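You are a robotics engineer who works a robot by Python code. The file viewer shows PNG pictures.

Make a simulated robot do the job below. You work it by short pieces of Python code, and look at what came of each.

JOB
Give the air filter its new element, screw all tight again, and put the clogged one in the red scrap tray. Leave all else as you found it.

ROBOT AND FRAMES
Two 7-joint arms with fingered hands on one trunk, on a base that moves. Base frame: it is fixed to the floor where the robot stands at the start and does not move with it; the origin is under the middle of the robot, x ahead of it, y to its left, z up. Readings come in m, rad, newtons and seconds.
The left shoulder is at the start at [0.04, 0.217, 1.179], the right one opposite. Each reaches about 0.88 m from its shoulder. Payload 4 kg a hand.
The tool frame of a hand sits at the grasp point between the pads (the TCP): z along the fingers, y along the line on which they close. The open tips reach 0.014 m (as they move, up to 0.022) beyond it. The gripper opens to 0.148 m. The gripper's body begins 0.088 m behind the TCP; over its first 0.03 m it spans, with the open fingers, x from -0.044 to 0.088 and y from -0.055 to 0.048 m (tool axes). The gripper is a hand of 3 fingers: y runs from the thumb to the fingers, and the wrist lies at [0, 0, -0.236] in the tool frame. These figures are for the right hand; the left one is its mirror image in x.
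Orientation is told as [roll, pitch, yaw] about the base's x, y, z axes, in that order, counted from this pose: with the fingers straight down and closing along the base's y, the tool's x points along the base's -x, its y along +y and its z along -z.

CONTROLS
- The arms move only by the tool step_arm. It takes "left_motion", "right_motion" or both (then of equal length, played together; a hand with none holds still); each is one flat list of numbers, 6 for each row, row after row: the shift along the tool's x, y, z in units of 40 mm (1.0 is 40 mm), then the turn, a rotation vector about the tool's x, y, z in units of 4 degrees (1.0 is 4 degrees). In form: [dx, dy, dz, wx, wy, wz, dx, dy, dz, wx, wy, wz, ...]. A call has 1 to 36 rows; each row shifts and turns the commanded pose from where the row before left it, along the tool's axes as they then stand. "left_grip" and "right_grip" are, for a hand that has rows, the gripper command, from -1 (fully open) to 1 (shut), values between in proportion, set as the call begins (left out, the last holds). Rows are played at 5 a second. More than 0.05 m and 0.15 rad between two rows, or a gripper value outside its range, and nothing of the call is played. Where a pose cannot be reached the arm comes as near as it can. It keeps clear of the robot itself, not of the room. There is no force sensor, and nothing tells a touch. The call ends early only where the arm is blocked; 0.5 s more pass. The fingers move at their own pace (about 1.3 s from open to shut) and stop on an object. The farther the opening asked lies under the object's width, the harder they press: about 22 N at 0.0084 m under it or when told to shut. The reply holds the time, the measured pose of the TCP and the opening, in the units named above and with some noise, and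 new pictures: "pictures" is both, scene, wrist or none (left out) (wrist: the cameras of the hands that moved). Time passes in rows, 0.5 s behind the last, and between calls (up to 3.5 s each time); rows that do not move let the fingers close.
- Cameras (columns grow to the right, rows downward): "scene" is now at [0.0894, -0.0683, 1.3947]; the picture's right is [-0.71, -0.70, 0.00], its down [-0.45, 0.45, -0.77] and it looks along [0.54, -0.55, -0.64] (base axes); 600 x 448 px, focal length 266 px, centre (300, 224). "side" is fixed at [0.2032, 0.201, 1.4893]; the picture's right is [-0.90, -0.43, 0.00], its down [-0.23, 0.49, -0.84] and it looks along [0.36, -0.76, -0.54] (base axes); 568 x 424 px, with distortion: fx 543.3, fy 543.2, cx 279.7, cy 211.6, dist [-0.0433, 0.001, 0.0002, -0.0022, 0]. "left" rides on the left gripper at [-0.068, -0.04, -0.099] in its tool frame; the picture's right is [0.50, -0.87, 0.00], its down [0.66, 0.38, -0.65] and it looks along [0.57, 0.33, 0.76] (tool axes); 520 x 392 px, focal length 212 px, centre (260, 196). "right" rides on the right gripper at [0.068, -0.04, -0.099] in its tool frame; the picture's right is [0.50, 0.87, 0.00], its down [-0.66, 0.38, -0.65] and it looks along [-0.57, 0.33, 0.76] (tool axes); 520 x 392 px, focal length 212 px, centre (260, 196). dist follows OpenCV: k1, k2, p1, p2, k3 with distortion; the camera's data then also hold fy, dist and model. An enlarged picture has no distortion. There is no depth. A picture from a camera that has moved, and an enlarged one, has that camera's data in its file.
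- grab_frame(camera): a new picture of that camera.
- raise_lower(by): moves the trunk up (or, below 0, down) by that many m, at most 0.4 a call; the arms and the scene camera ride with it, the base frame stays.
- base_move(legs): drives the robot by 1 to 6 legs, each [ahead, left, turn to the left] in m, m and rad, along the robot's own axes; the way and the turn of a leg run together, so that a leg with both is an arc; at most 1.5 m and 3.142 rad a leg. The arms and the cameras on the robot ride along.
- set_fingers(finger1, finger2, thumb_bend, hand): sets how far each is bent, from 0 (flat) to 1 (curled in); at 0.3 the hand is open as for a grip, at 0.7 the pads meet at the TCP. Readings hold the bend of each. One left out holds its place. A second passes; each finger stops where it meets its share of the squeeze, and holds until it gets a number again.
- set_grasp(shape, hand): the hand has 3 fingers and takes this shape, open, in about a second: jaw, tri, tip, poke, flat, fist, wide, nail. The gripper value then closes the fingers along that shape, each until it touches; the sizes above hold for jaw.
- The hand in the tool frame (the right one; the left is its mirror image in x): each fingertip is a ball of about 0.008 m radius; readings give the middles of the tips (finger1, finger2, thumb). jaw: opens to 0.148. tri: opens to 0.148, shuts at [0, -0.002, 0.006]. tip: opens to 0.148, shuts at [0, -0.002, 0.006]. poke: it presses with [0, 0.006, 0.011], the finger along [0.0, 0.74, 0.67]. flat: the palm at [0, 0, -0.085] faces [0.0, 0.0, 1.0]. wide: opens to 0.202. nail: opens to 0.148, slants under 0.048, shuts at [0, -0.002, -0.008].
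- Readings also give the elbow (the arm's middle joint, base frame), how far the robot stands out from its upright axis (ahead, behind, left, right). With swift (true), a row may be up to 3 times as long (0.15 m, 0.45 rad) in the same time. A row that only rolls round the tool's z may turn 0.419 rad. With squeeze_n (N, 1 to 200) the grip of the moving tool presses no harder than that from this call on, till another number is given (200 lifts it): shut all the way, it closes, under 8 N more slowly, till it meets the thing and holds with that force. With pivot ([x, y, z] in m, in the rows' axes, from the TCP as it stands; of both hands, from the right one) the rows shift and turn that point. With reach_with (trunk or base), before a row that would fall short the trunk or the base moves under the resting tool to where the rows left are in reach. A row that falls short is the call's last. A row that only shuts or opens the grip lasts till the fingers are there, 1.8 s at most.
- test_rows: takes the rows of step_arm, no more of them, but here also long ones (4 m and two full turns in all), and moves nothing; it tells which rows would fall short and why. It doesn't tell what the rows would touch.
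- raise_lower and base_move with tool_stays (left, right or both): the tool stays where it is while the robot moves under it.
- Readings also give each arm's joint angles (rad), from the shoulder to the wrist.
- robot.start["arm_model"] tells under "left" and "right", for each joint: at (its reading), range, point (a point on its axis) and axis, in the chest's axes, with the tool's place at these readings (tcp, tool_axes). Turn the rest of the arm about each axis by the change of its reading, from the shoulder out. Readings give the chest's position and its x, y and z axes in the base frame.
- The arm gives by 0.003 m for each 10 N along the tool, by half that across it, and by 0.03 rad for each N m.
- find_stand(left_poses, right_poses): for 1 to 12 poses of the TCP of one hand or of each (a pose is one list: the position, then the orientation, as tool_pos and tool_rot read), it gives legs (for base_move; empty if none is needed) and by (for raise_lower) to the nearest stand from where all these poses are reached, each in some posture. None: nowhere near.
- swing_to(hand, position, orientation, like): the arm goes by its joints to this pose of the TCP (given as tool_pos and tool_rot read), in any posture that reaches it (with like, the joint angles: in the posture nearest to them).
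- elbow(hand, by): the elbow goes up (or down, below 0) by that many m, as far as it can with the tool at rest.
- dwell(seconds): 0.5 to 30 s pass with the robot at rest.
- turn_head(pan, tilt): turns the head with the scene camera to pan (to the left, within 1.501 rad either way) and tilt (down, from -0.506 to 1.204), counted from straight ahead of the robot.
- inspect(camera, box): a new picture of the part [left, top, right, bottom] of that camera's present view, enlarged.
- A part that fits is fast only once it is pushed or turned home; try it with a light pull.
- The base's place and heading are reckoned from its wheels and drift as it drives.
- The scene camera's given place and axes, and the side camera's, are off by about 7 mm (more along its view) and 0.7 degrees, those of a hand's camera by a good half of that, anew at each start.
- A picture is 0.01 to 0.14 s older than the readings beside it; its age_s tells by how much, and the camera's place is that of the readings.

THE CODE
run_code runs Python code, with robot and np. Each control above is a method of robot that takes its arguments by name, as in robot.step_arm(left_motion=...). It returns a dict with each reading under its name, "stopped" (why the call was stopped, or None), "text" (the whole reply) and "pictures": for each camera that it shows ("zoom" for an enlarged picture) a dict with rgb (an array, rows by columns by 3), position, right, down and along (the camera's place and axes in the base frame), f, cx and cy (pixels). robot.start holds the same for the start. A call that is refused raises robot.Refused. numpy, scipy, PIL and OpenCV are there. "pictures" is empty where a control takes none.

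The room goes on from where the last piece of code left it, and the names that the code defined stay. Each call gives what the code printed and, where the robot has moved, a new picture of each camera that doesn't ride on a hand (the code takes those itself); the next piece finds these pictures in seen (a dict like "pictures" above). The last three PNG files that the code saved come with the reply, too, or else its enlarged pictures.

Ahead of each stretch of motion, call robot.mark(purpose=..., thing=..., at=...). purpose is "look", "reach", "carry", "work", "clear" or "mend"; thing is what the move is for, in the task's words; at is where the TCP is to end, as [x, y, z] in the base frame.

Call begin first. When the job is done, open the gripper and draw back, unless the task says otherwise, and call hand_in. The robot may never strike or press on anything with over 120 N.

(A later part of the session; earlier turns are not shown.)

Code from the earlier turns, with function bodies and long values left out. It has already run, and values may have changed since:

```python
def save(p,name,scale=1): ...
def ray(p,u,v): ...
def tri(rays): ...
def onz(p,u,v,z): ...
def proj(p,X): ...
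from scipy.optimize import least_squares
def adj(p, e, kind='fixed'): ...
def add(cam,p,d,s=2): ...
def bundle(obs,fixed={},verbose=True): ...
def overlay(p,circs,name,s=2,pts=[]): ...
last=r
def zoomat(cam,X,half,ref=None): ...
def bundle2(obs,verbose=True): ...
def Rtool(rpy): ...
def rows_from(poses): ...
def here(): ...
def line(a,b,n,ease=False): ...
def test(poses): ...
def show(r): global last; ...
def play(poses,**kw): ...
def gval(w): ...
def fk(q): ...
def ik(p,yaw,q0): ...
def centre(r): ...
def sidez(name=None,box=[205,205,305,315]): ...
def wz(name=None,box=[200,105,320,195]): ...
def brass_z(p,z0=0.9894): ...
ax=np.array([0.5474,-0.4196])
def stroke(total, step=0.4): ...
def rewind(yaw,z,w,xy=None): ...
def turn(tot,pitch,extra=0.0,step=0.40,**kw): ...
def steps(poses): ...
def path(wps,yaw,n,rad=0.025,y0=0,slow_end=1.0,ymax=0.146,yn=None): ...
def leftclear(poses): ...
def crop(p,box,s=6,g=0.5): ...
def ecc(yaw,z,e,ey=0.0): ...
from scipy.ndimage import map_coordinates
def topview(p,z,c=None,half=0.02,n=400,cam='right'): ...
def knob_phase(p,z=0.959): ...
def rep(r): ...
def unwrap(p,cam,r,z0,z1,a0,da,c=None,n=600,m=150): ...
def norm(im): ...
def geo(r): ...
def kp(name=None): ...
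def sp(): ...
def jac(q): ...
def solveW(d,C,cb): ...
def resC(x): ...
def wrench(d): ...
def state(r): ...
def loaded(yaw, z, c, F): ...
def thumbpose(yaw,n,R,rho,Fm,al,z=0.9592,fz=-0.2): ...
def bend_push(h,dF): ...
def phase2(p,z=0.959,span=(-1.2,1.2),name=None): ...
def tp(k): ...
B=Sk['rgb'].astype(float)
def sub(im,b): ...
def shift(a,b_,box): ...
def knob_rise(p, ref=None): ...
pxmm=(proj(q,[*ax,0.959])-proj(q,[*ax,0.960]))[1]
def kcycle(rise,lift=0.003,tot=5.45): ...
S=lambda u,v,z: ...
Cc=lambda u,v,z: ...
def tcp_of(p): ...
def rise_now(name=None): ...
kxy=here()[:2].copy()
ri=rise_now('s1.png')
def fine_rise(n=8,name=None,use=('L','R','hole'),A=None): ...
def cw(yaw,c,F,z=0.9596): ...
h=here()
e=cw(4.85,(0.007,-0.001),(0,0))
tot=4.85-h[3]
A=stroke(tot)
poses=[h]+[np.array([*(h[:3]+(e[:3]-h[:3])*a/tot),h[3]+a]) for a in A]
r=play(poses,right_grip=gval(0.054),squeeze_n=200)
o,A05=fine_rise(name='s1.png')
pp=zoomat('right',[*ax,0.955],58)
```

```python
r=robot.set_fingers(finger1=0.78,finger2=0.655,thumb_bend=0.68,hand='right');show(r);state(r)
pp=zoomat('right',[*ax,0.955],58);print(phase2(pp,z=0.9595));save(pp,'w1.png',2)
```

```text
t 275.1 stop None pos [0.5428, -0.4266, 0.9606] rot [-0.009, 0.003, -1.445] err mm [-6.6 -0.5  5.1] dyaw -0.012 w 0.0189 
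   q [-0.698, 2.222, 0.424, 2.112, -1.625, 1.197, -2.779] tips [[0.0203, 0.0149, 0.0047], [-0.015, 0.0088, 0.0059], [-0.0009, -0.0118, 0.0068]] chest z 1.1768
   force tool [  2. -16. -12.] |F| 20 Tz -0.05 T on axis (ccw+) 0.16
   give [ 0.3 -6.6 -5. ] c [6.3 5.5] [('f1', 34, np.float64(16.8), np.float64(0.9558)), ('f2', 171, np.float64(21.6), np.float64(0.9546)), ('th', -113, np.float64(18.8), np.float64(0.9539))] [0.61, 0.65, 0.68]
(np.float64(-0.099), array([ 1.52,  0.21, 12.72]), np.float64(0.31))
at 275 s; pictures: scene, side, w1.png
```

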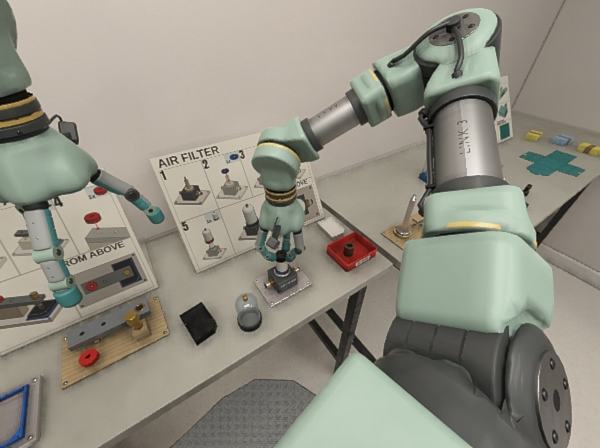

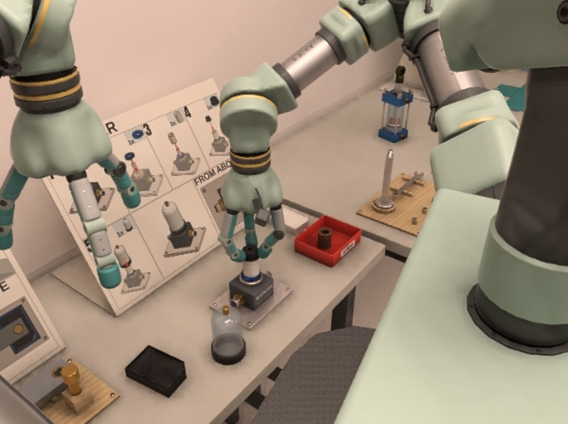

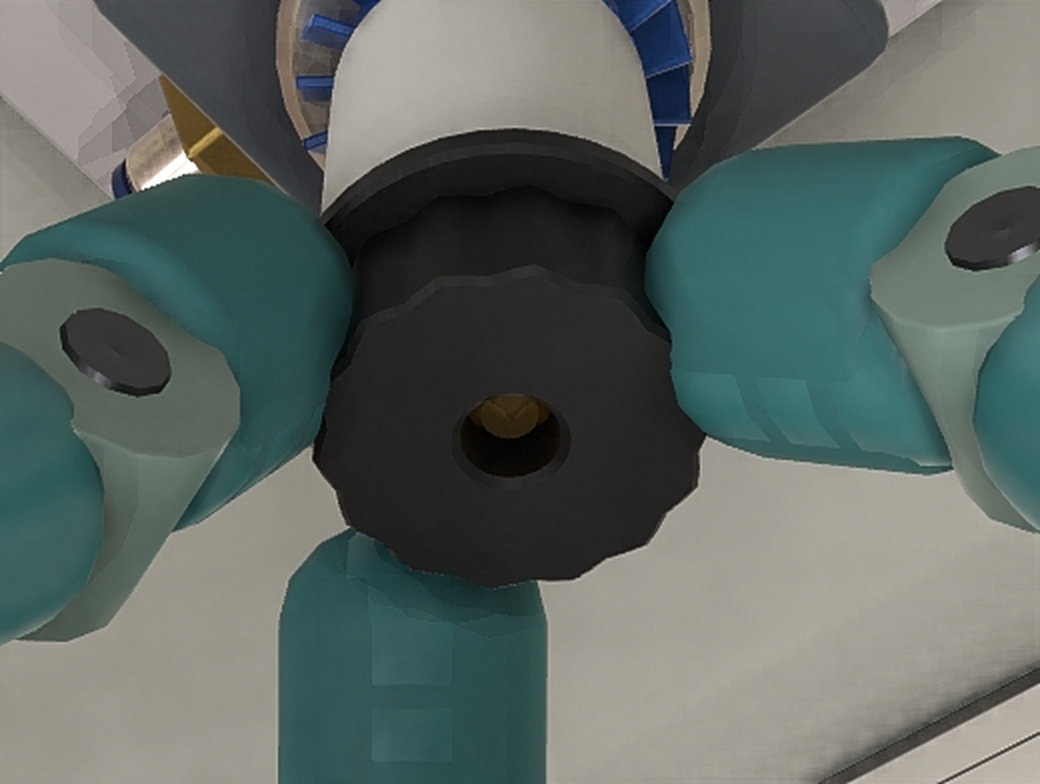

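```python
h=here();Y=4.85+np.array(stroke(-1.55,0.145));poses=[]
off0=h-cw(4.85,(0.007,-0.001),(0,0))
for y in Y:
    u=min(1,(4.85-y)/0.9)
    poses.append(cw(y,(0.007+0.001*u,-0.001),np.array((-13,-9))*u)+off0*(1-u))
print(np.round(poses,4)[[0,3,6,-1]])
r=play(poses);state(r)
pp=zoomat('right',[*ax,0.955],58);print(phase2(pp,z=0.9593));save(pp,'w1.png',2)
o,A=fine_rise(4,name='s1.png');print(o)
```

```text
[[ 0.5491 -0.4261  0.9556  4.7795]
 [ 0.5489 -0.4258  0.9567  4.3568]
 [ 0.5497 -0.4254  0.958   3.9341]
 [ 0.5465 -0.4233  0.9572  3.3   ]]
t 277.9 stop None pos [0.5423, -0.4215, 0.9621] rot [-0.009, -0.006, -2.978] err mm [-4.2  1.8  4.9] dyaw 0.005 w 0.0191 
   q [-0.719, 2.197, 0.471, 2.124, -1.655, 1.236, -1.23] tips [[0.0181, 0.0118, 0.0043], [-0.015, 0.0088, 0.0059], [-0.0001, -0.0169, 0.0083]] chest z 1.1781
   force tool [ -8. -14.  -6.] |F| 17 Tz 0.25 T on axis (ccw+) -0.17
   give [-3.8 -2.5 -4.8] c [ 5.4 -1. ] [('f1', 45, np.float64(18.0), np.float64(0.9576)), ('f2', 154, np.float64(22.6), np.float64(0.9562)), ('th', -109, np.float64(16.8), np.float64(0.954))] [0.63, 0.65, 0.67]
(np.float64(0.127), array([ 1.82, -0.83, 12.53]), np.float64(0.3))
{'L': (np.float64(-0.501), 35.6), 'R': (np.float64(0.361), 39.8), 'hole': (np.float64(0.822), 13.4)}
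at 278 s; pictures: scene, side, w1.png, s1.png
```

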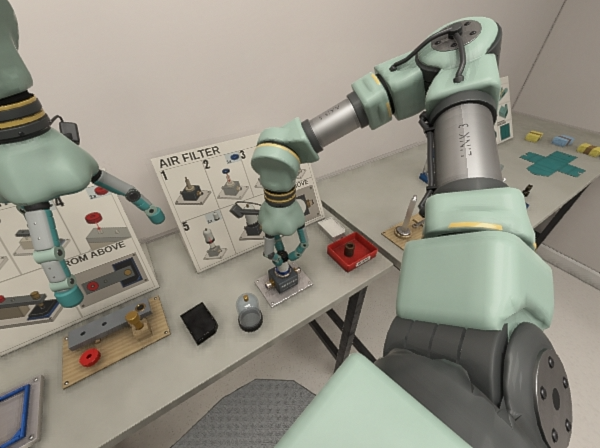

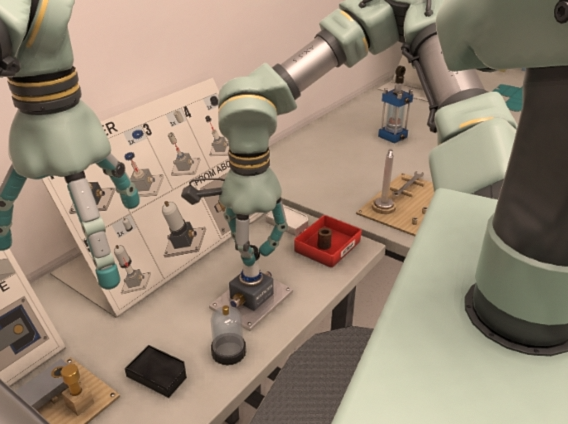

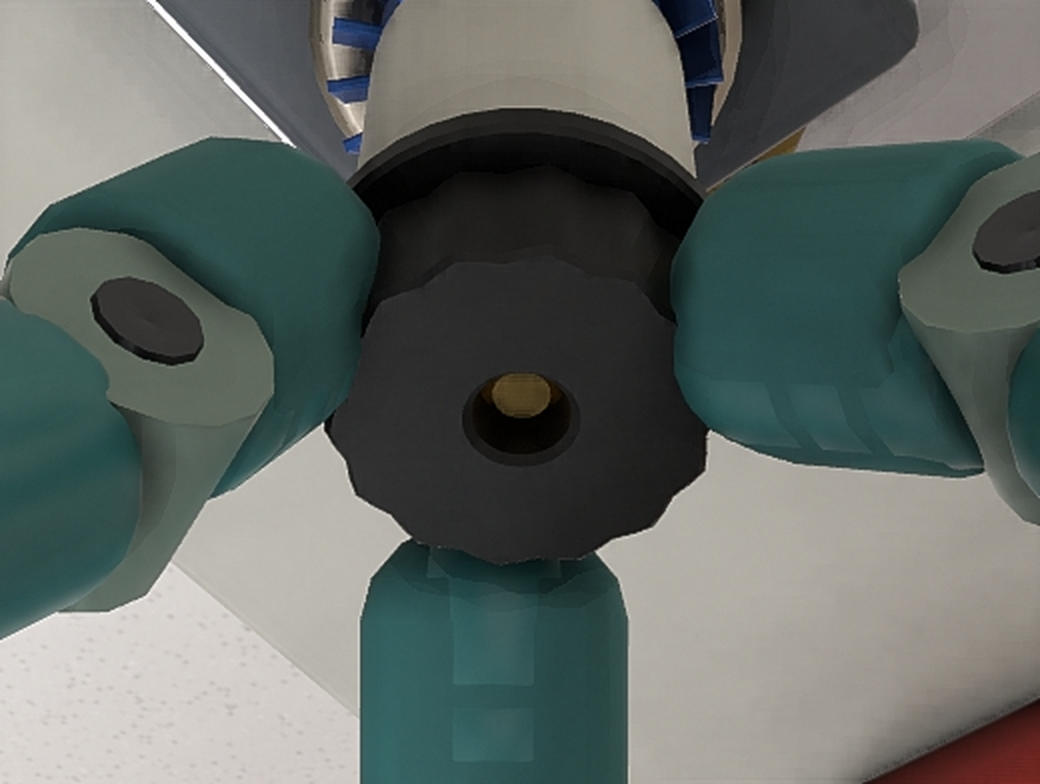

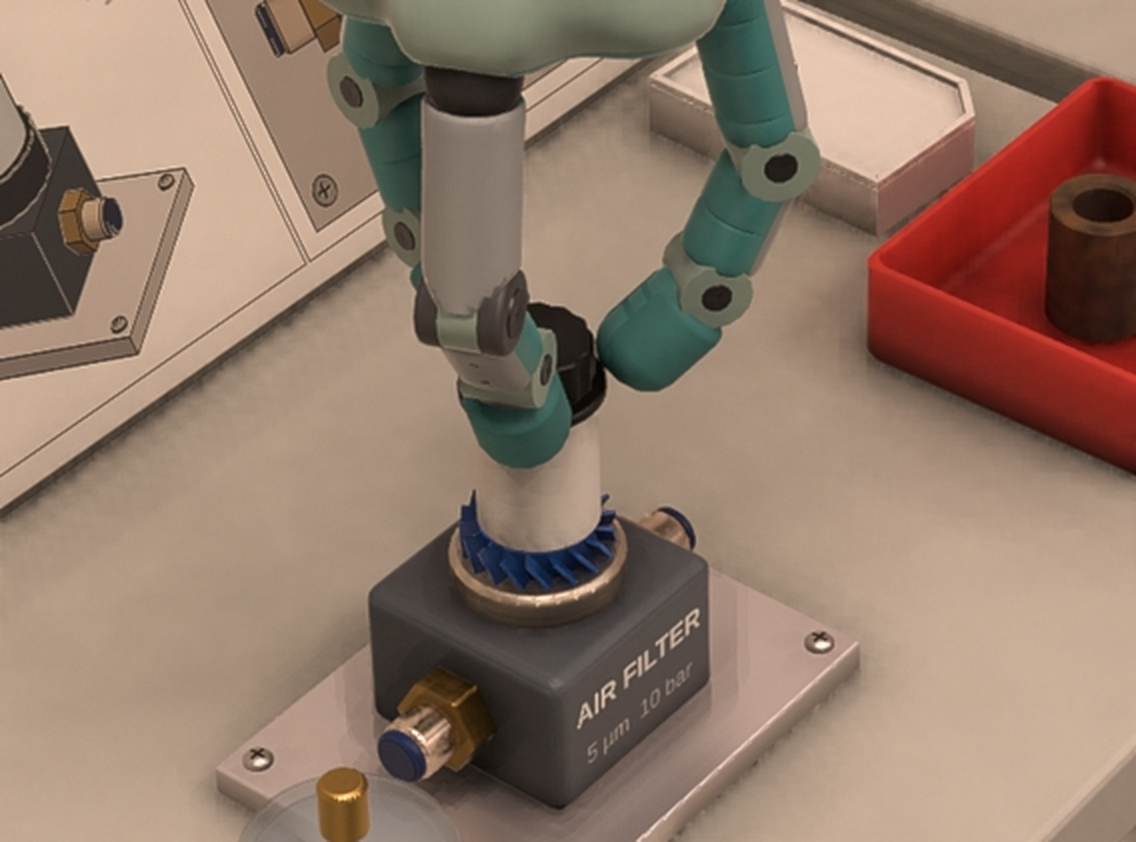

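```python
rem=1.68;ph=0.127
CW=dict(c=np.array([0.008,-0.001]),F=np.array([-13.,-9.]),z=0.9596)
def cwstep(dy,c,F,z=0.9576):
    global rem,ph
    y0=here()[3];n=int(np.ceil(abs(dy)/0.135))+1;c=np.array(c,float);F=np.array(F,float);poses=[]
    w=np.ones(n);w[0]=w[-1]=0.5;U=np.cumsum(w)/w.sum()
    for u in U:
        v=min(1,u*1.3)
        poses.append(cw(y0+dy*u,CW['c']*(1-v)+c*v,CW['F']*(1-v)+F*v,CW['z']*(1-v)+z*v))
    CW.update(c=c,F=F,z=z);y_m=last['right_tool_rot'][2]
    r=play(poses);state(r)
    pp=zoomat('right',[*ax,0.955],58);p=phase2(pp,z=0.9591);save(pp,'w1.png',2)
    d=(p[0]-ph)%0.4488-0.4488;print('phase',p,'turned',np.round([d+0.4488,d,d-0.4488],3),'hand',round((r['right_tool_rot'][2]-y_m+np.pi)%(2*np.pi)-np.pi,3))
    ph=p[0];return r
r=cwstep(-0.33,(0.008,-0.002),(-25,-15))
```

```text
t 279.2 stop None pos [0.5456, -0.4203, 0.9598] rot [-0.006, -0.01, 2.965] err mm [-4.3  4.2  3.5] dyaw -0.005 w 0.0171 
   q [-0.747, 2.185, 0.504, 2.112, -1.672, 1.257, -0.901] tips [[0.0134, 0.0125, 0.0024], [-0.0158, 0.0103, 0.0069], [-0.0006, -0.0168, 0.0071]] chest z 1.1797
   force tool [-13. -19.  -4.] |F| 23 Tz 0.07 T on axis (ccw+) -0.03
   give [-5.  -3.4 -3.4] c [ 1.7 -1. ] [('f1', 49, np.float64(17.8), np.float64(0.9572)), ('f2', 147, np.float64(20.8), np.float64(0.953)), ('th', -98, np.float64(16.0), np.float64(0.9528))] [0.67, 0.64, 0.66]
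phase (np.float64(0.035), array([ 1.09, -1.38, 12.5 ]), np.float64(0.29)) turned [ 0.357 -0.092 -0.541] hand -0.34
at 279 s; pictures: scene, side, w1.png
```

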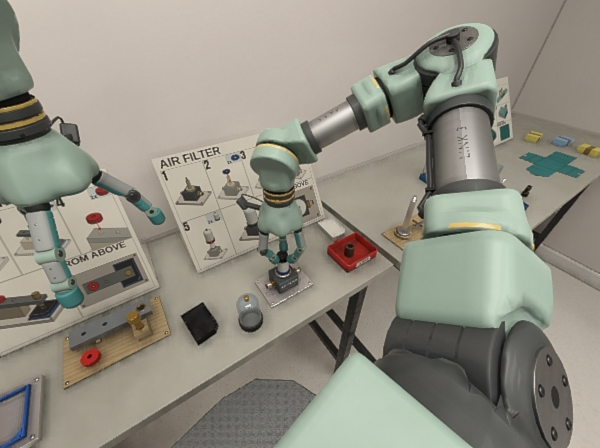

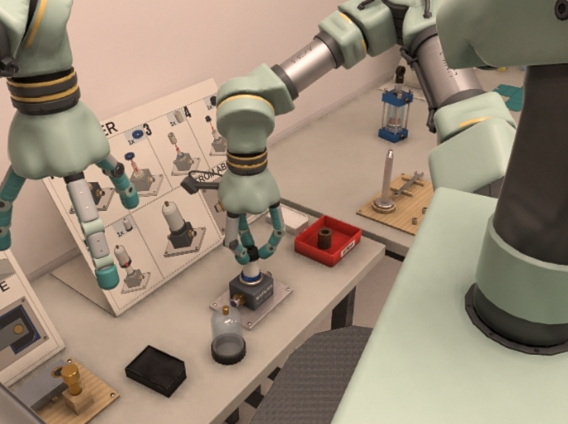

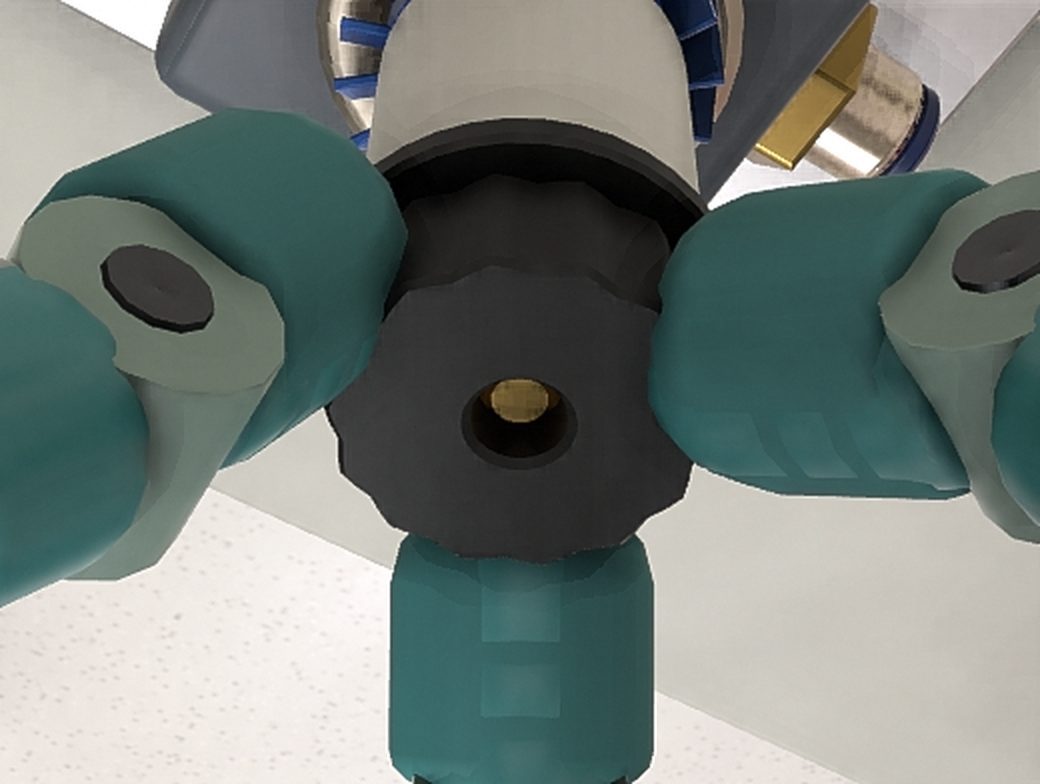

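```python
r=cwstep(-0.36,(0.008,-0.002),(-29,-16))
o,A=fine_rise(6,name='s1.png');print(o)
```

```text
t 280.6 stop None pos [0.5453, -0.4198, 0.9613] rot [-0.014, -0.006, 2.615] err mm [-2.7  3.6  6.7] dyaw 0.005 w 0.0176 
   q [-0.744, 2.175, 0.508, 2.121, -1.681, 1.253, -0.538] tips [[0.0134, 0.0125, 0.0024], [-0.0168, 0.0059, 0.0052], [0.0002, -0.0168, 0.0093]] chest z 1.1797
   force tool [-15. -13.  -8.] |F| 21 Tz 0.21 T on axis (ccw+) -0.17
   give [-4.2 -1.9 -6.6] c [ 1.8 -1.1] [('f1', 50, np.float64(17.9), np.float64(0.9586)), ('f2', 159, np.float64(19.8), np.float64(0.9561)), ('th', -96, np.float64(15.7), np.float64(0.9522))] [0.66, 0.65, 0.68]
phase (np.float64(0.185), array([ 0.74, -1.58, 12.75]), np.float64(0.29)) turned [ 0.15  -0.299 -0.748] hand -0.35
{'L': (np.float64(-0.417), 53.1), 'R': (np.float64(4.377), 51.4), 'hole': (np.float64(0.136), 4.0)}
at 281 s; pictures: scene, side, w1.png, s1.png
```

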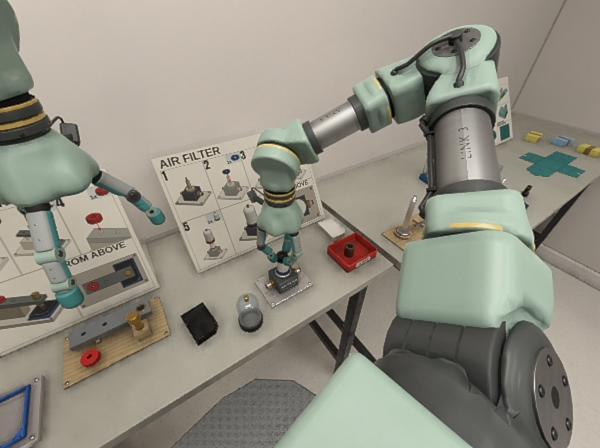

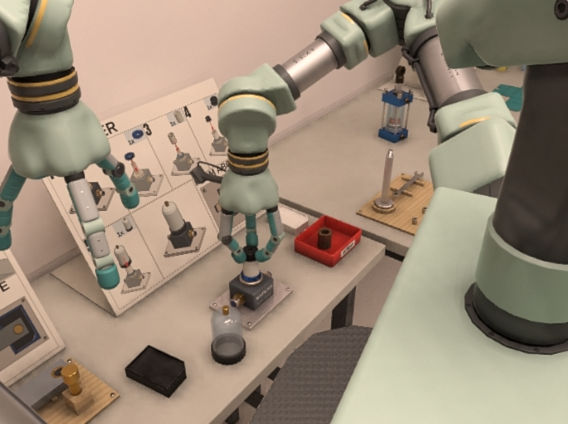

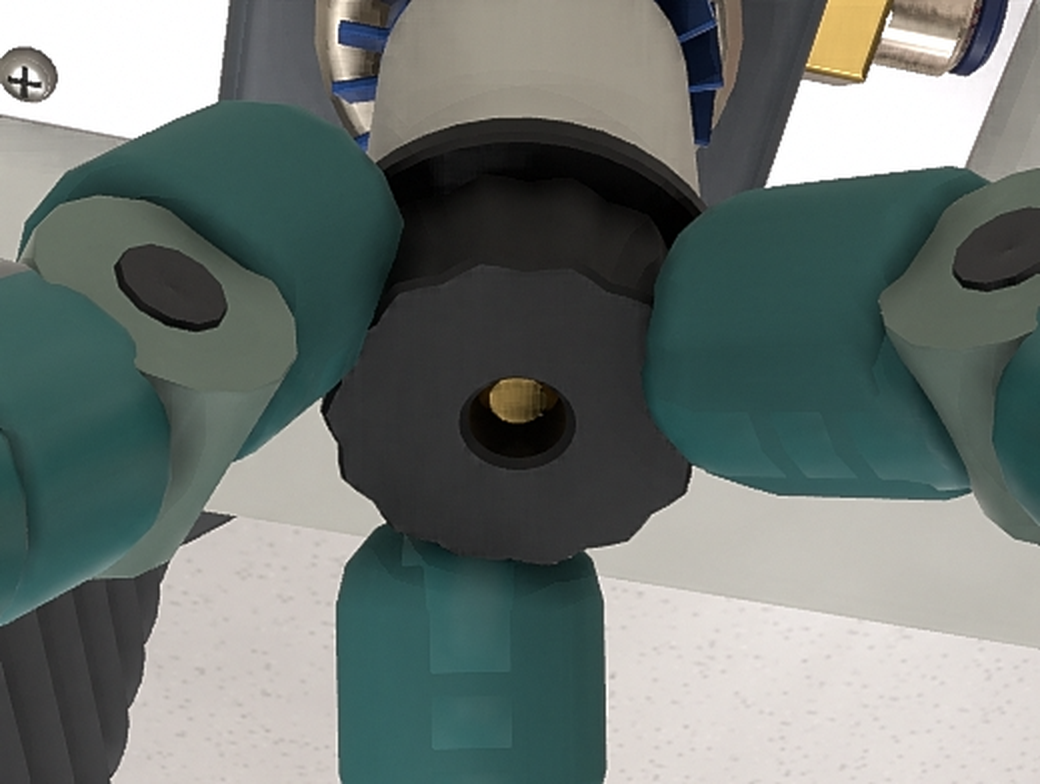

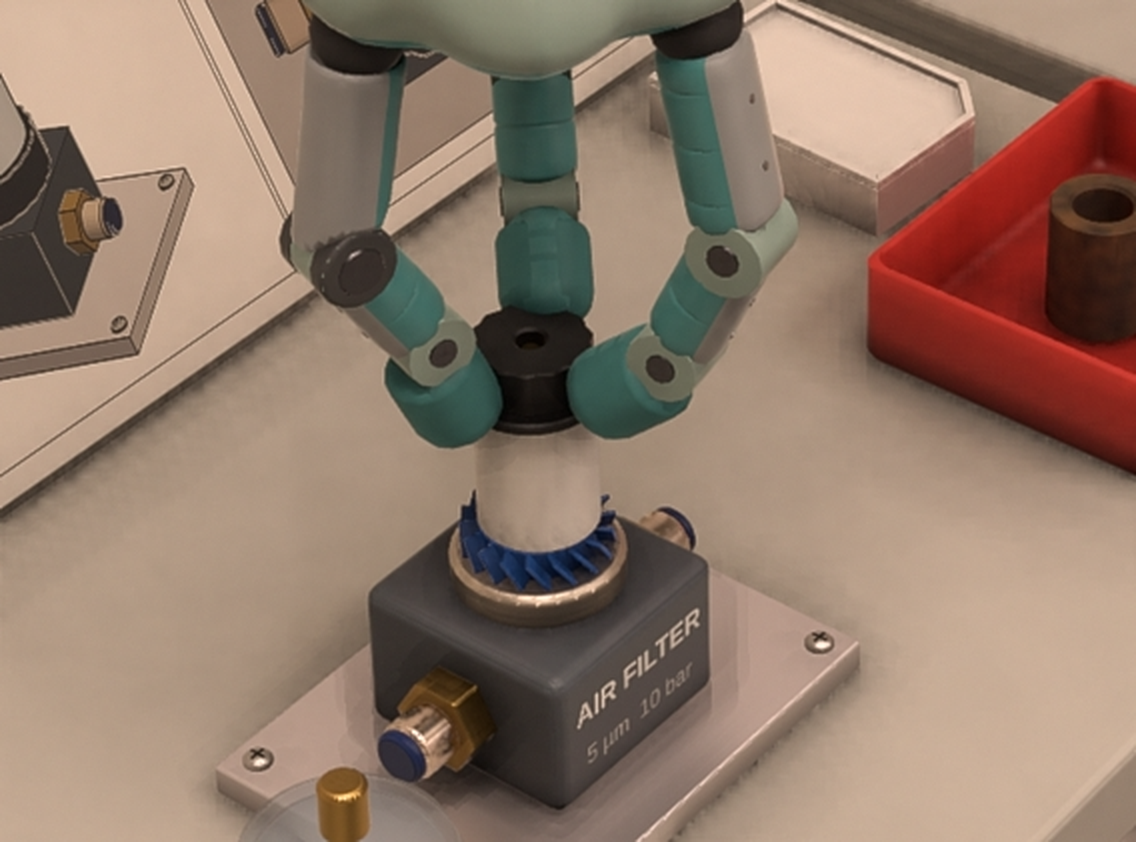

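```python
r=cwstep(-0.34,(0.008,-0.003),(-42,-19))
o,A=fine_rise(6,name='s1.png',use=('hole',));print(o)
```

```text
t 281.9 stop None pos [0.5483, -0.4192, 0.961] rot [-0.006, -0.002, 2.274] err mm [1.5 5.6 8.2] dyaw 0.004 w 0.0148 
   q [-0.747, 2.175, 0.51, 2.124, -1.695, 1.255, -0.188] tips [[0.0142, 0.009, 0.0015], [-0.0148, 0.0135, 0.0073], [-0.0002, -0.017, 0.0056]] chest z 1.1796
   force tool [-17. -18.  -3.] |F| 25 Tz 0.06 T on axis (ccw+) -0.08
   give [-3.3 -4.9 -8.1] c [-0.3  1. ] [('f1', 29, np.float64(16.5), np.float64(0.9594)), ('f2', 139, np.float64(19.2), np.float64(0.9536)), ('th', -90, np.float64(18.0), np.float64(0.9555))] [0.67, 0.64, 0.66]
phase (np.float64(0.154), array([-0.26, -0.72, 12.77]), np.float64(0.31)) turned [ 0.418 -0.031 -0.48 ] hand -0.341
{'hole': (np.float64(0.157), 4.6)}
at 282 s; pictures: scene, side, w1.png, s1.png
```

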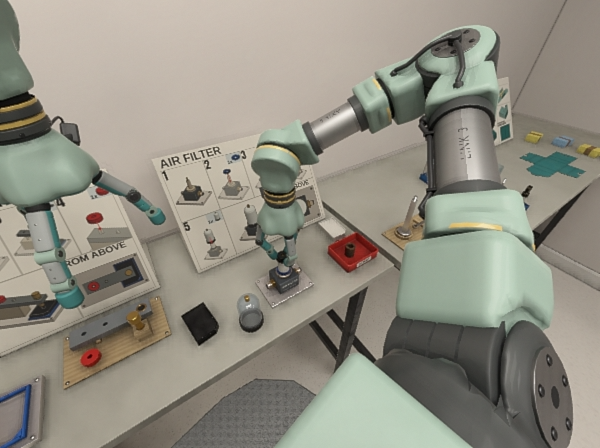

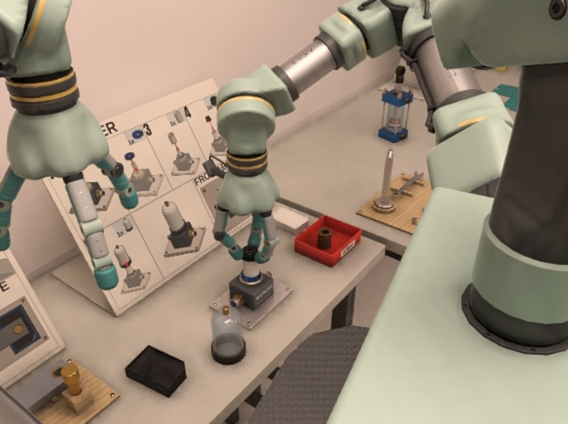

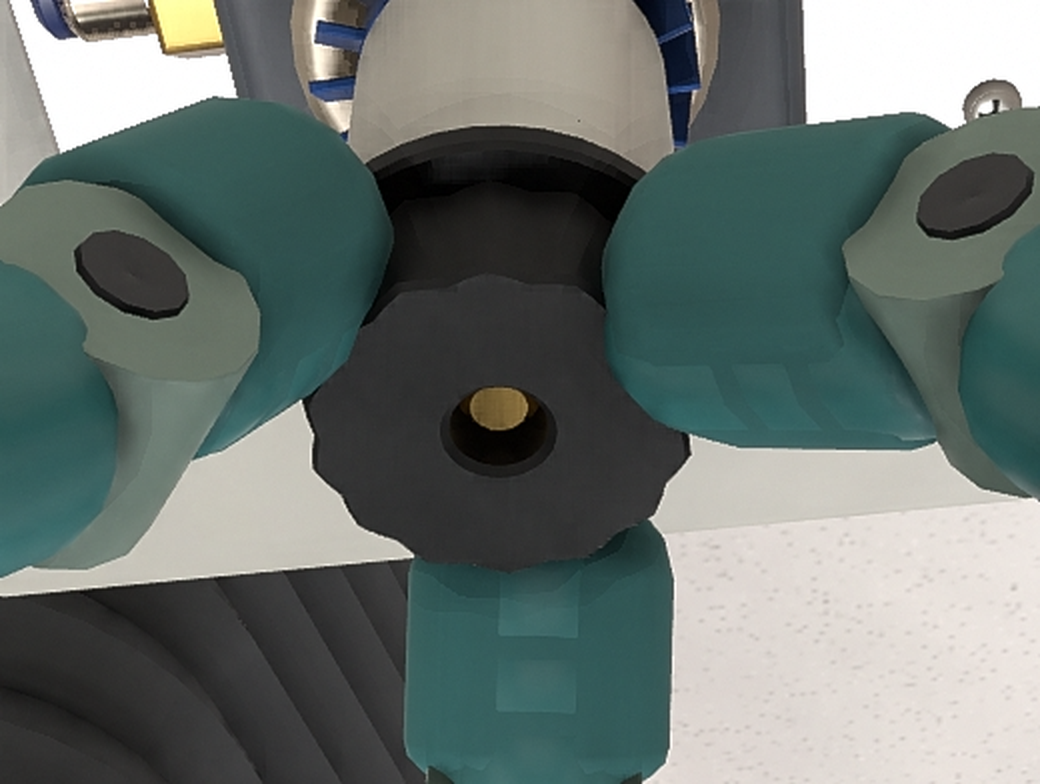

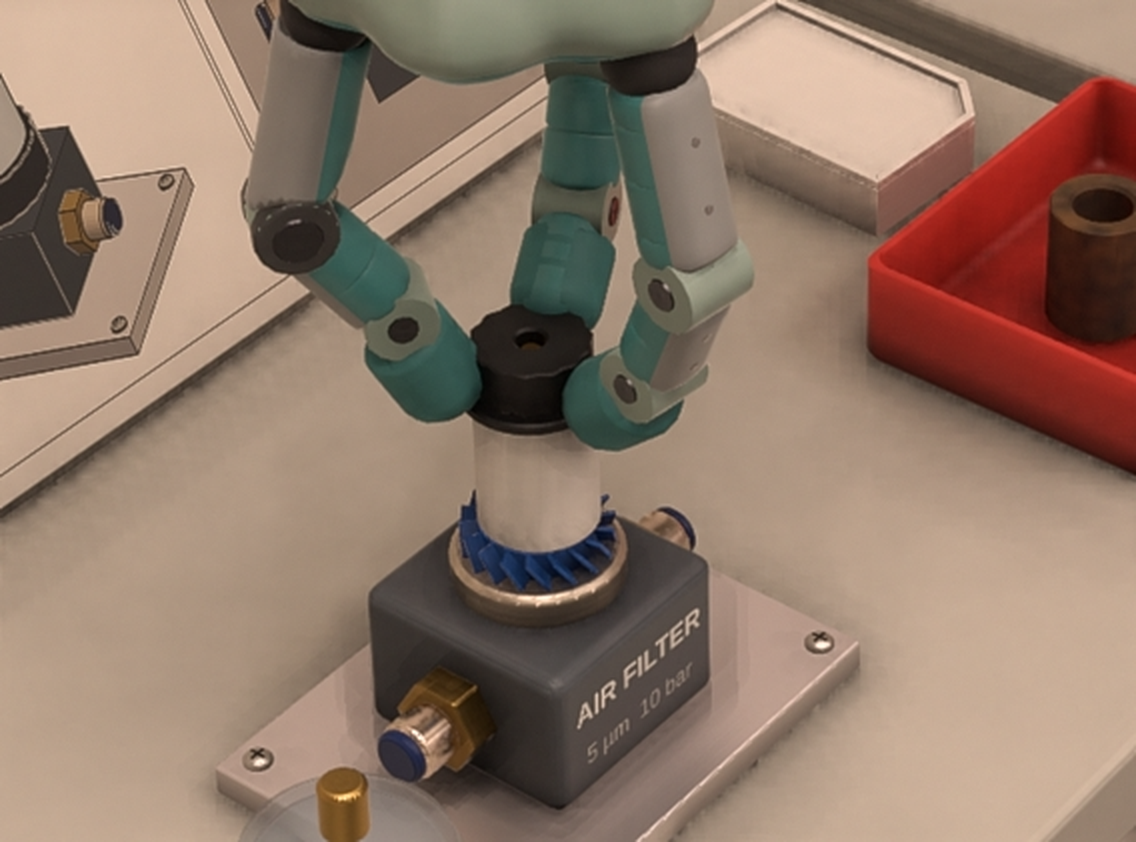

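```python
h=here();e=cw(2.42,(0.0115,-0.0035),(0,0));e[2]=0.9556
m=np.array([*ax,0.9556,2.30]);print(h,e)
r=play([h+(m-h)*0.5,m,(m+e)/2,e],right_grip=gval(0.066));geo(r)
o,A=fine_rise(6,name='s1.png');print(o)
pp=zoomat('right',[*ax,0.955],58);print(phase2(pp,z=0.9591))
r=robot.set_fingers(finger1=0.78,finger2=0.655,thumb_bend=0.68,hand='right');show(r);state(r)
pp=zoomat('right',[*ax,0.955],58);p=phase2(pp,z=0.9591);print(p);ph=p[0];save(pp,'w1.png',2)
```

```text
[ 0.5468 -0.4248  0.9528  2.27  ] [ 0.5365 -0.4143  0.9556  2.42  ]
t 283.2 stop None pos [0.534, -0.4155, 0.959] rot [-0.003, 0.001, 2.419] err mm [-2.5 -1.2  3.4] dyaw -0.001 w 0.0685 
   q [-0.738, 2.175, 0.511, 2.18, -1.723, 1.262, -0.274] tips [[0.0358, 0.0217, 0.0063], [-0.0352, 0.0209, 0.0059], [0.0, -0.0431, 0.0066]] chest z 1.1796
   give [-1.1  2.5 -3.4] c [12.8 -5.8] [('f1', 50, np.float64(35.9), np.float64(0.9527)), ('f2', 151, np.float64(54.9), np.float64(0.953)), ('th', -109, np.float64(39.5), np.float64(0.9525))] [0.52, 0.52, 0.51]
{'L': (np.float64(0.171), 5.5), 'R': (np.float64(0.247), 22.6), 'hole': (np.float64(0.215), 3.5)}
(np.float64(0.176), array([ 1.73, -0.73, 12.66]), np.float64(0.32))
t 284.6 stop None pos [0.5365, -0.4129, 0.9609] rot [-0.011, 0.002, 2.421] err mm [0.  1.4 5.3] dyaw 0.001 w 0.0203 
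   q [-0.735, 2.171, 0.515, 2.178, -1.719, 1.257, -0.278] tips [[0.0212, 0.0163, 0.0059], [-0.0145, 0.0081, 0.0056], [0.0001, -0.0133, 0.0063]] chest z 1.1788
   force tool [ -4. -10.  -1.] |F| 11 Tz -0.05 T on axis (ccw+) 0.19
   give [-0.9 -1.2 -5.3] c [12.6 -2.1] [('f1', 65, np.float64(20.3), np.float64(0.9549)), ('f2', 159, np.float64(29.0), np.float64(0.9552)), ('th', -138, np.float64(16.8), np.float64(0.9547))] [0.6, 0.65, 0.68]
(np.float64(0.184), array([ 1.53, -1.49, 12.85]), np.float64(0.31))
at 285 s; pictures: scene, side, s1.png, w1.png
```

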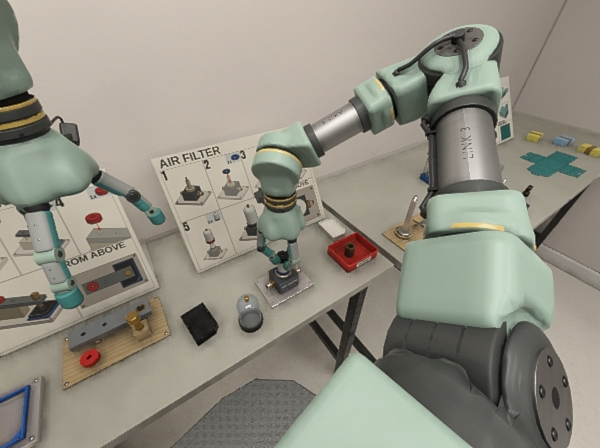

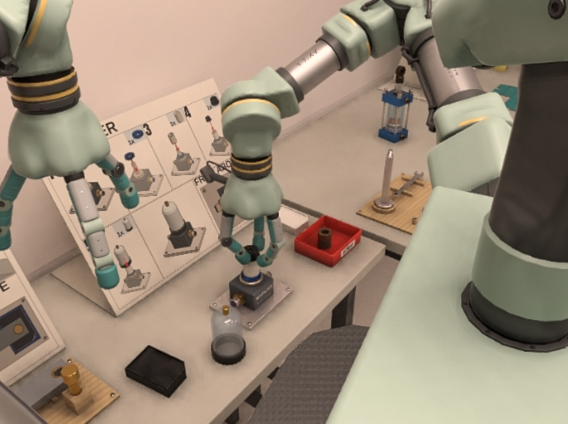

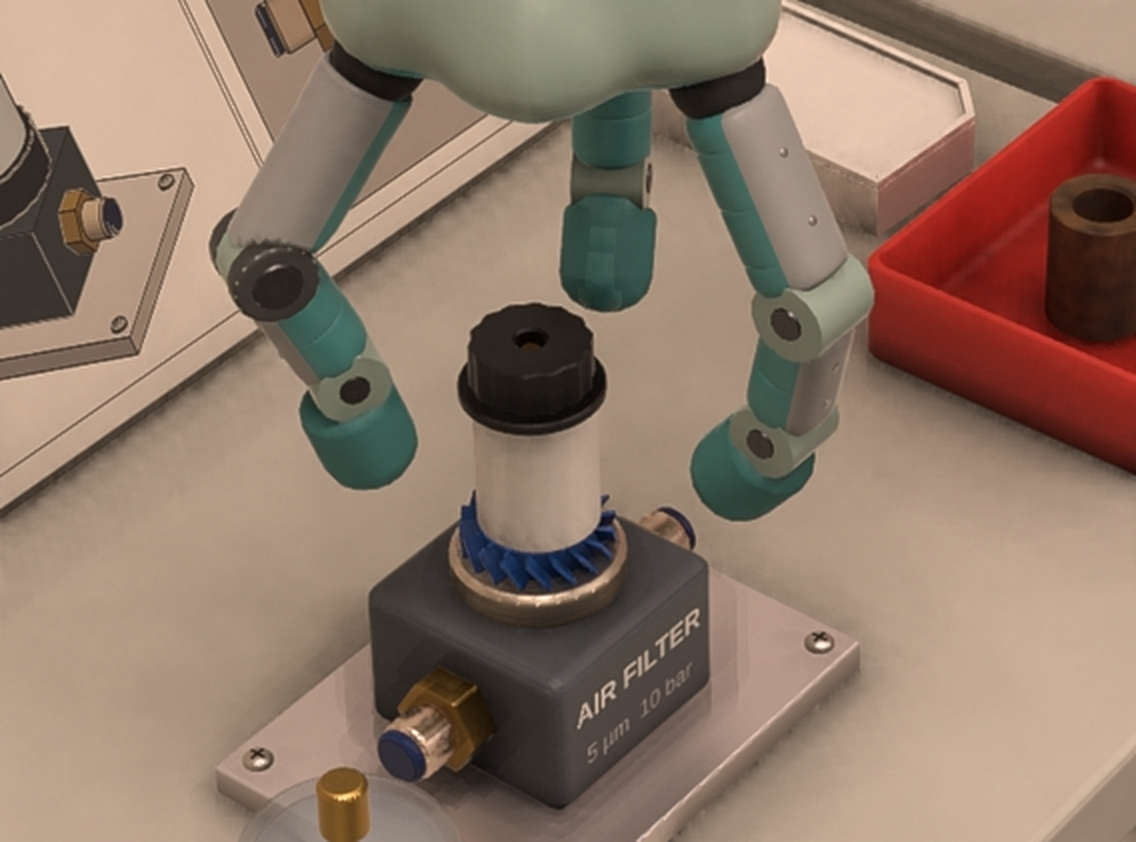

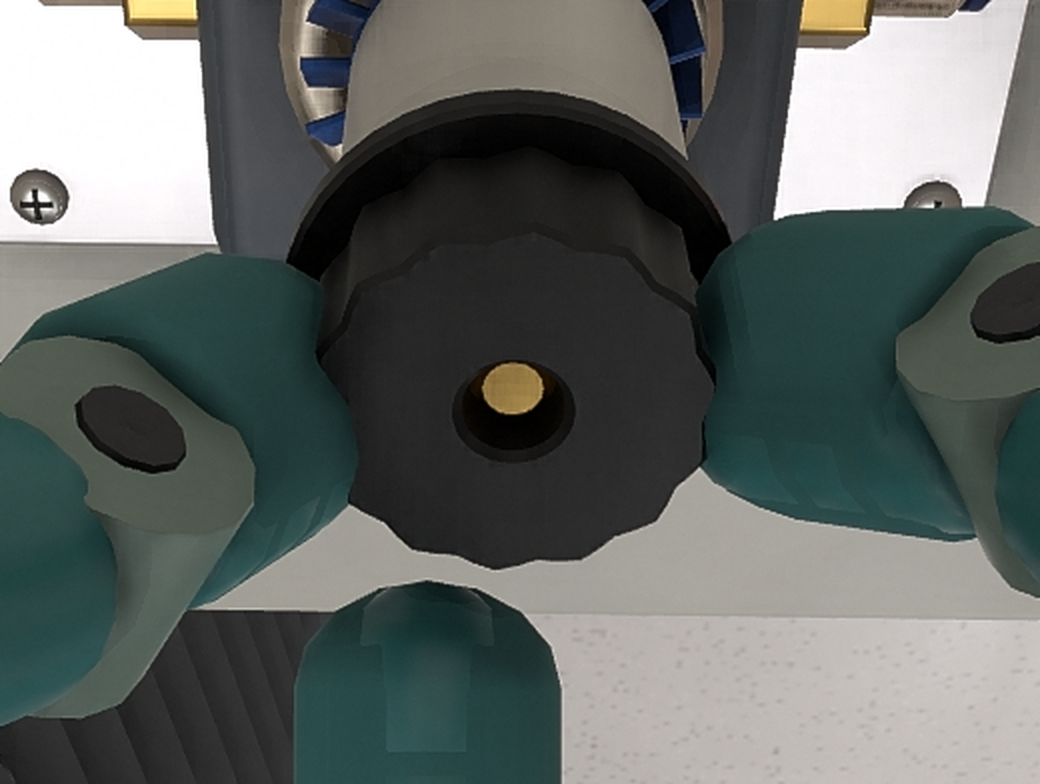

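```python
CW.update(c=np.array([0.0126,-0.0021]),F=np.array([-4.,-10.]),z=0.9585)
print(here(),cw(2.42,CW['c'],CW['F'],CW['z']))
def cwstep(dy,c,F,z=0.9580,n=None):
    global ph
    y0=here()[3];n=n or int(np.ceil(abs(dy)/0.135))+1;c=np.array(c,float);F=np.array(F,float);poses=[]
    w=np.ones(n);w[0]=w[-1]=0.5;U=np.cumsum(w)/w.sum()
    for u in U:
        v=min(1,u*1.3)
        poses.append(cw(y0+dy*u,CW['c']*(1-v)+c*v,CW['F']*(1-v)+F*v,CW['z']*(1-v)+z*v))
    CW.update(c=c,F=F,z=z);y_m=last['right_tool_rot'][2]
    r=play(poses);state(r)
    pp=zoomat('right',[*ax,0.955],58);p=phase2(pp,z=0.9591);save(pp,'w1.png',2)
    d=(p[0]-ph)%0.4488-0.4488;print('phase',p,'turned',np.round([d+0.4488,d,d-0.4488],3),'hand',round((r['right_tool_rot'][2]-y_m+np.pi)%(2*np.pi)-np.pi,3))
    ph=p[0];return r
r=cwstep(-0.08,(0.0105,-0.0045),(-46,-14),n=4)
o,A=fine_rise(6,name='s1.png');print(o)
```

```text
[ 0.5365 -0.4143  0.9556  2.42  ] [ 0.5351 -0.4146  0.952   2.42  ]
t 286.0 stop None pos [0.5488, -0.4197, 0.9619] rot [-0.011, -0.006, 2.344] err mm [0.7 4.8 6.5] dyaw 0.004 w 0.0182 
   q [-0.747, 2.171, 0.517, 2.117, -1.689, 1.262, -0.272] tips [[0.0141, 0.0123, 0.0031], [-0.0181, 0.0096, 0.007], [0.0002, -0.0171, 0.0072]] chest z 1.1788
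   force tool [-15. -15.  -4.] |F| 21 Tz 0.15 T on axis (ccw+) -0.18
   give [-3.  -4.  -6.4] c [-1.  1.] [('f1', 37, np.float64(18.9), np.float64(0.9586)), ('f2', 153, np.float64(19.1), np.float64(0.9549)), ('th', -86, np.float64(18.1), np.float64(0.9549))] [0.65, 0.63, 0.68]
phase (np.float64(0.058), array([-0.42, -1.55, 12.54]), np.float64(0.29)) turned [ 0.323 -0.126 -0.575] hand -0.077
{'L': (np.float64(4.896), 40.4), 'R': (np.float64(2.432), 50.8), 'hole': (np.float64(0.158), 3.6)}
at 286 s; pictures: scene, side, w1.png, s1.png
```

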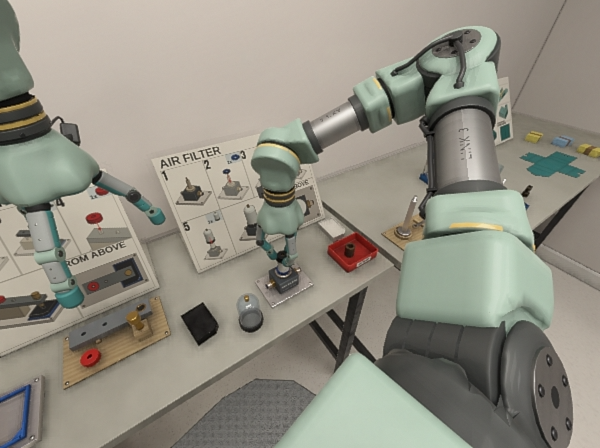

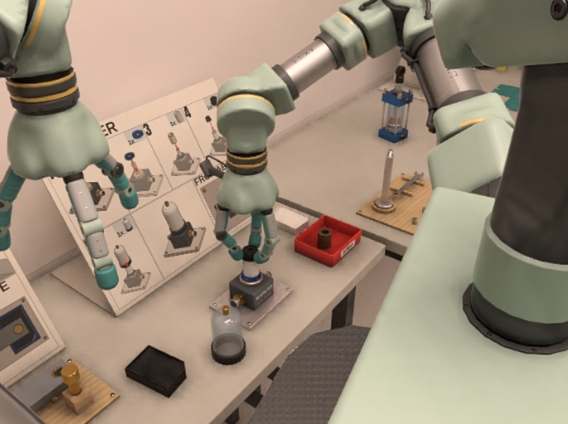

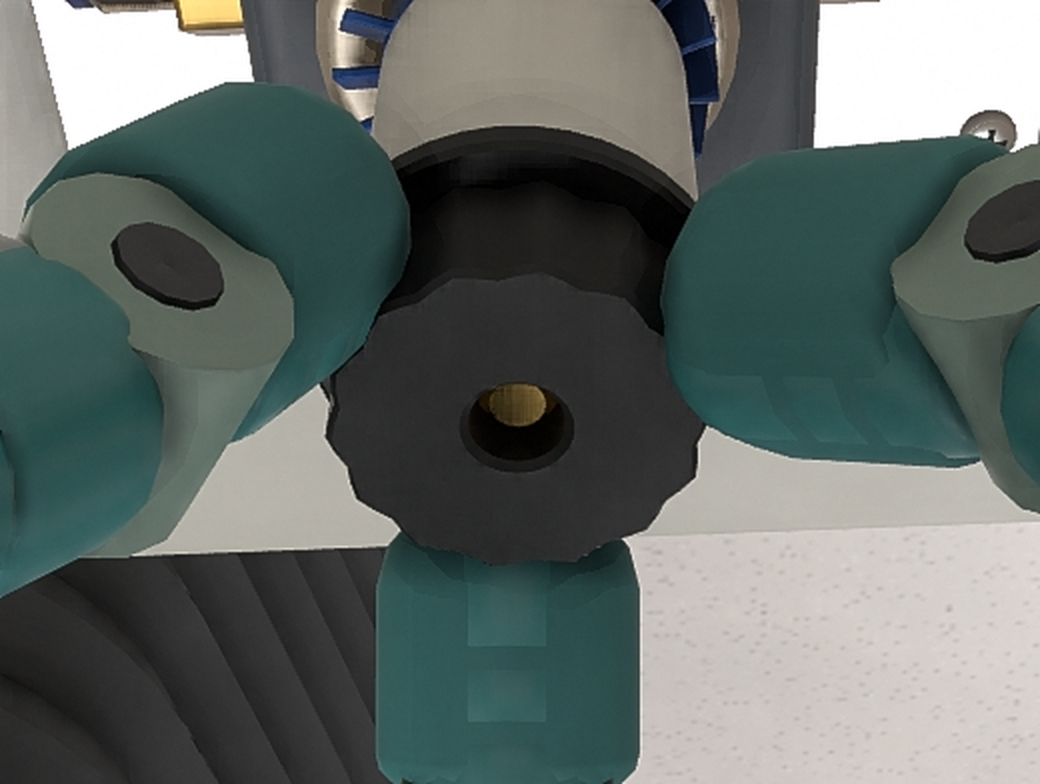

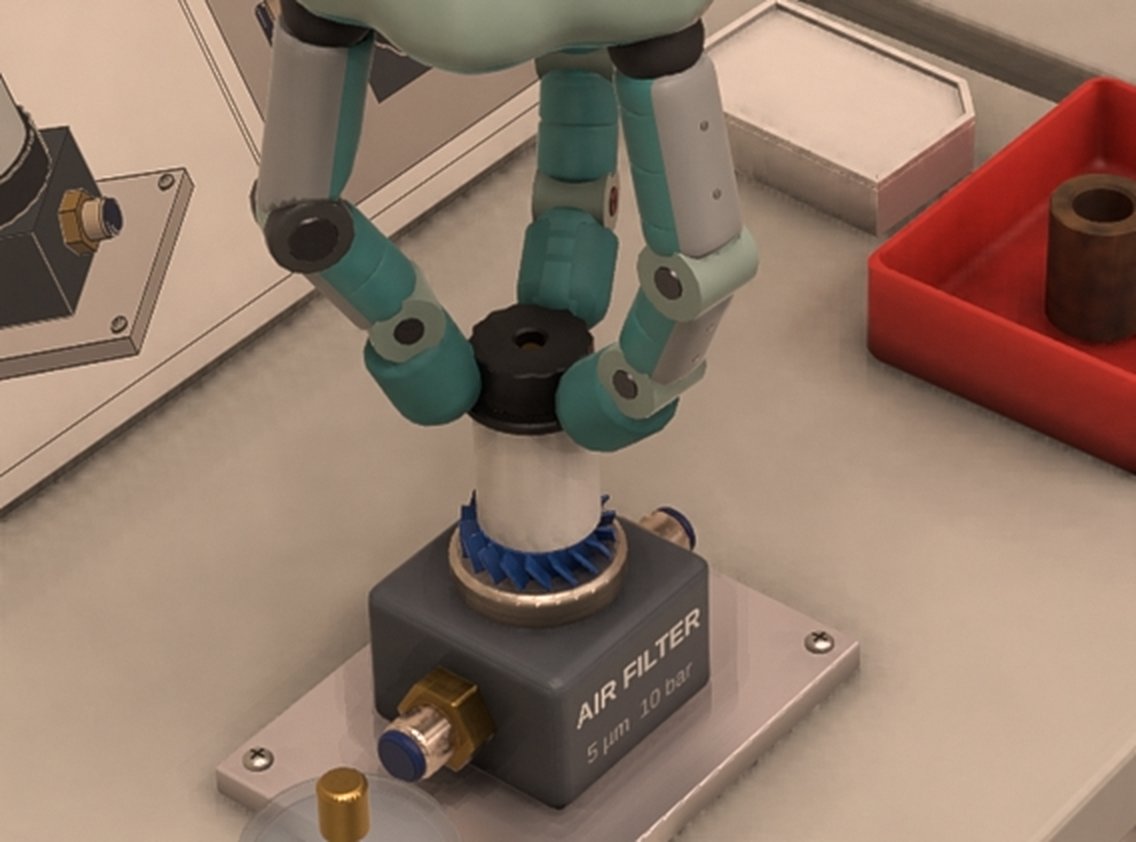

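```python
h=here();e=cw(4.6,(0.0125,-0.0035),(0,0));e[2]=0.9552
m=np.array([*(ax+(e[:2]-ax)*0.05),0.9552,h[3]+0.14]);print(h,e)
poses=[h+(m-h)*[0.5,0.5,0.5,0.0],m]
u=(e[:2]-m[:2])/np.linalg.norm(e[:2]-m[:2])
for i in range(1,6): poses.append(np.array([*(m[:2]+u*0.0008*i),0.9552,m[3]+(4.6-0.24-m[3])*i/5]))
k=poses[-1];poses+=[k+(e-k)*0.6,e];print(np.round(poses,4))
r=play(poses,right_grip=gval(0.066));geo(r)
o,A=fine_rise(8,name='s1.png');print(o)
pp=zoomat('right',[*ax,0.955],58);print(phase2(pp,z=0.9591))
r=robot.set_fingers(finger1=0.78,finger2=0.655,thumb_bend=0.68,hand='right');show(r);state(r)
pp=zoomat('right',[*ax,0.955],58);p=phase2(pp,z=0.9591);print(p);ph=p[0];save(pp,'w1.png',2)
```

```text
[ 0.5481 -0.4245  0.9554  2.34  ] [ 0.5495 -0.4321  0.9552  4.6   ]
[[ 0.5478 -0.4224  0.9553  2.34  ]
 [ 0.5475 -0.4202  0.9552  2.48  ]
 [ 0.5476 -0.421   0.9552  2.856 ]
 [ 0.5478 -0.4218  0.9552  3.232 ]
 [ 0.5479 -0.4226  0.9552  3.608 ]
 [ 0.548  -0.4234  0.9552  3.984 ]
 [ 0.5482 -0.4242  0.9552  4.36  ]
 [ 0.5489 -0.4289  0.9552  4.504 ]
 [ 0.5495 -0.4321  0.9552  4.6   ]]
t 288.2 stop None pos [0.5473, -0.4357, 0.9566] rot [0.002, 0.001, -1.69] err mm [-2.2 -3.6  1.4] dyaw -0.007 w 0.0676 
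   q [-0.693, 2.208, 0.408, 2.108, -1.644, 1.189, -2.538] tips [[0.036, 0.0208, 0.0071], [-0.0358, 0.0196, 0.0058], [-0.0003, -0.0404, 0.0053]] chest z 1.1776
   give [-3.8 -1.7 -1.4] c [16.  -1.8] [('f1', 49, np.float64(30.2), np.float64(0.9496)), ('f2', 158, np.float64(56.0), np.float64(0.9508)), ('th', -113, np.float64(41.9), np.float64(0.9512))] [0.52, 0.52, 0.51]
{'L': (np.float64(0.135), 6.7), 'R': (np.float64(0.228), 22.9), 'hole': (np.float64(0.172), 2.5)}
(np.float64(0.064), array([ 1.05, -0.93, 12.68]), np.float64(0.31))
t 289.7 stop None pos [0.5447, -0.4326, 0.9587] rot [-0.002, 0.0, -1.69] err mm [-4.8 -0.5  3.5] dyaw -0.007 w 0.0201 
   q [-0.688, 2.208, 0.408, 2.105, -1.635, 1.199, -2.55] tips [[0.0215, 0.0182, 0.0052], [-0.0148, 0.0095, 0.0055], [0.0005, -0.0099, 0.0047]] chest z 1.1774
   force tool [ -3. -12. -11.] |F| 17 Tz 0.01 T on axis (ccw+) 0.15
   give [-1.1 -4.7 -3.5] c [13.2  1.1] [('f1', 64, np.float64(19.0), np.float64(0.9535)), ('f2', 163, np.float64(29.2), np.float64(0.9532)), ('th', -139, np.float64(16.9), np.float64(0.954))] [0.6, 0.65, 0.68]
(np.float64(0.067), array([ 1.52,  0.8 , 12.86]), np.float64(0.31))
at 290 s; pictures: scene, side, s1.png, w1.png
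```

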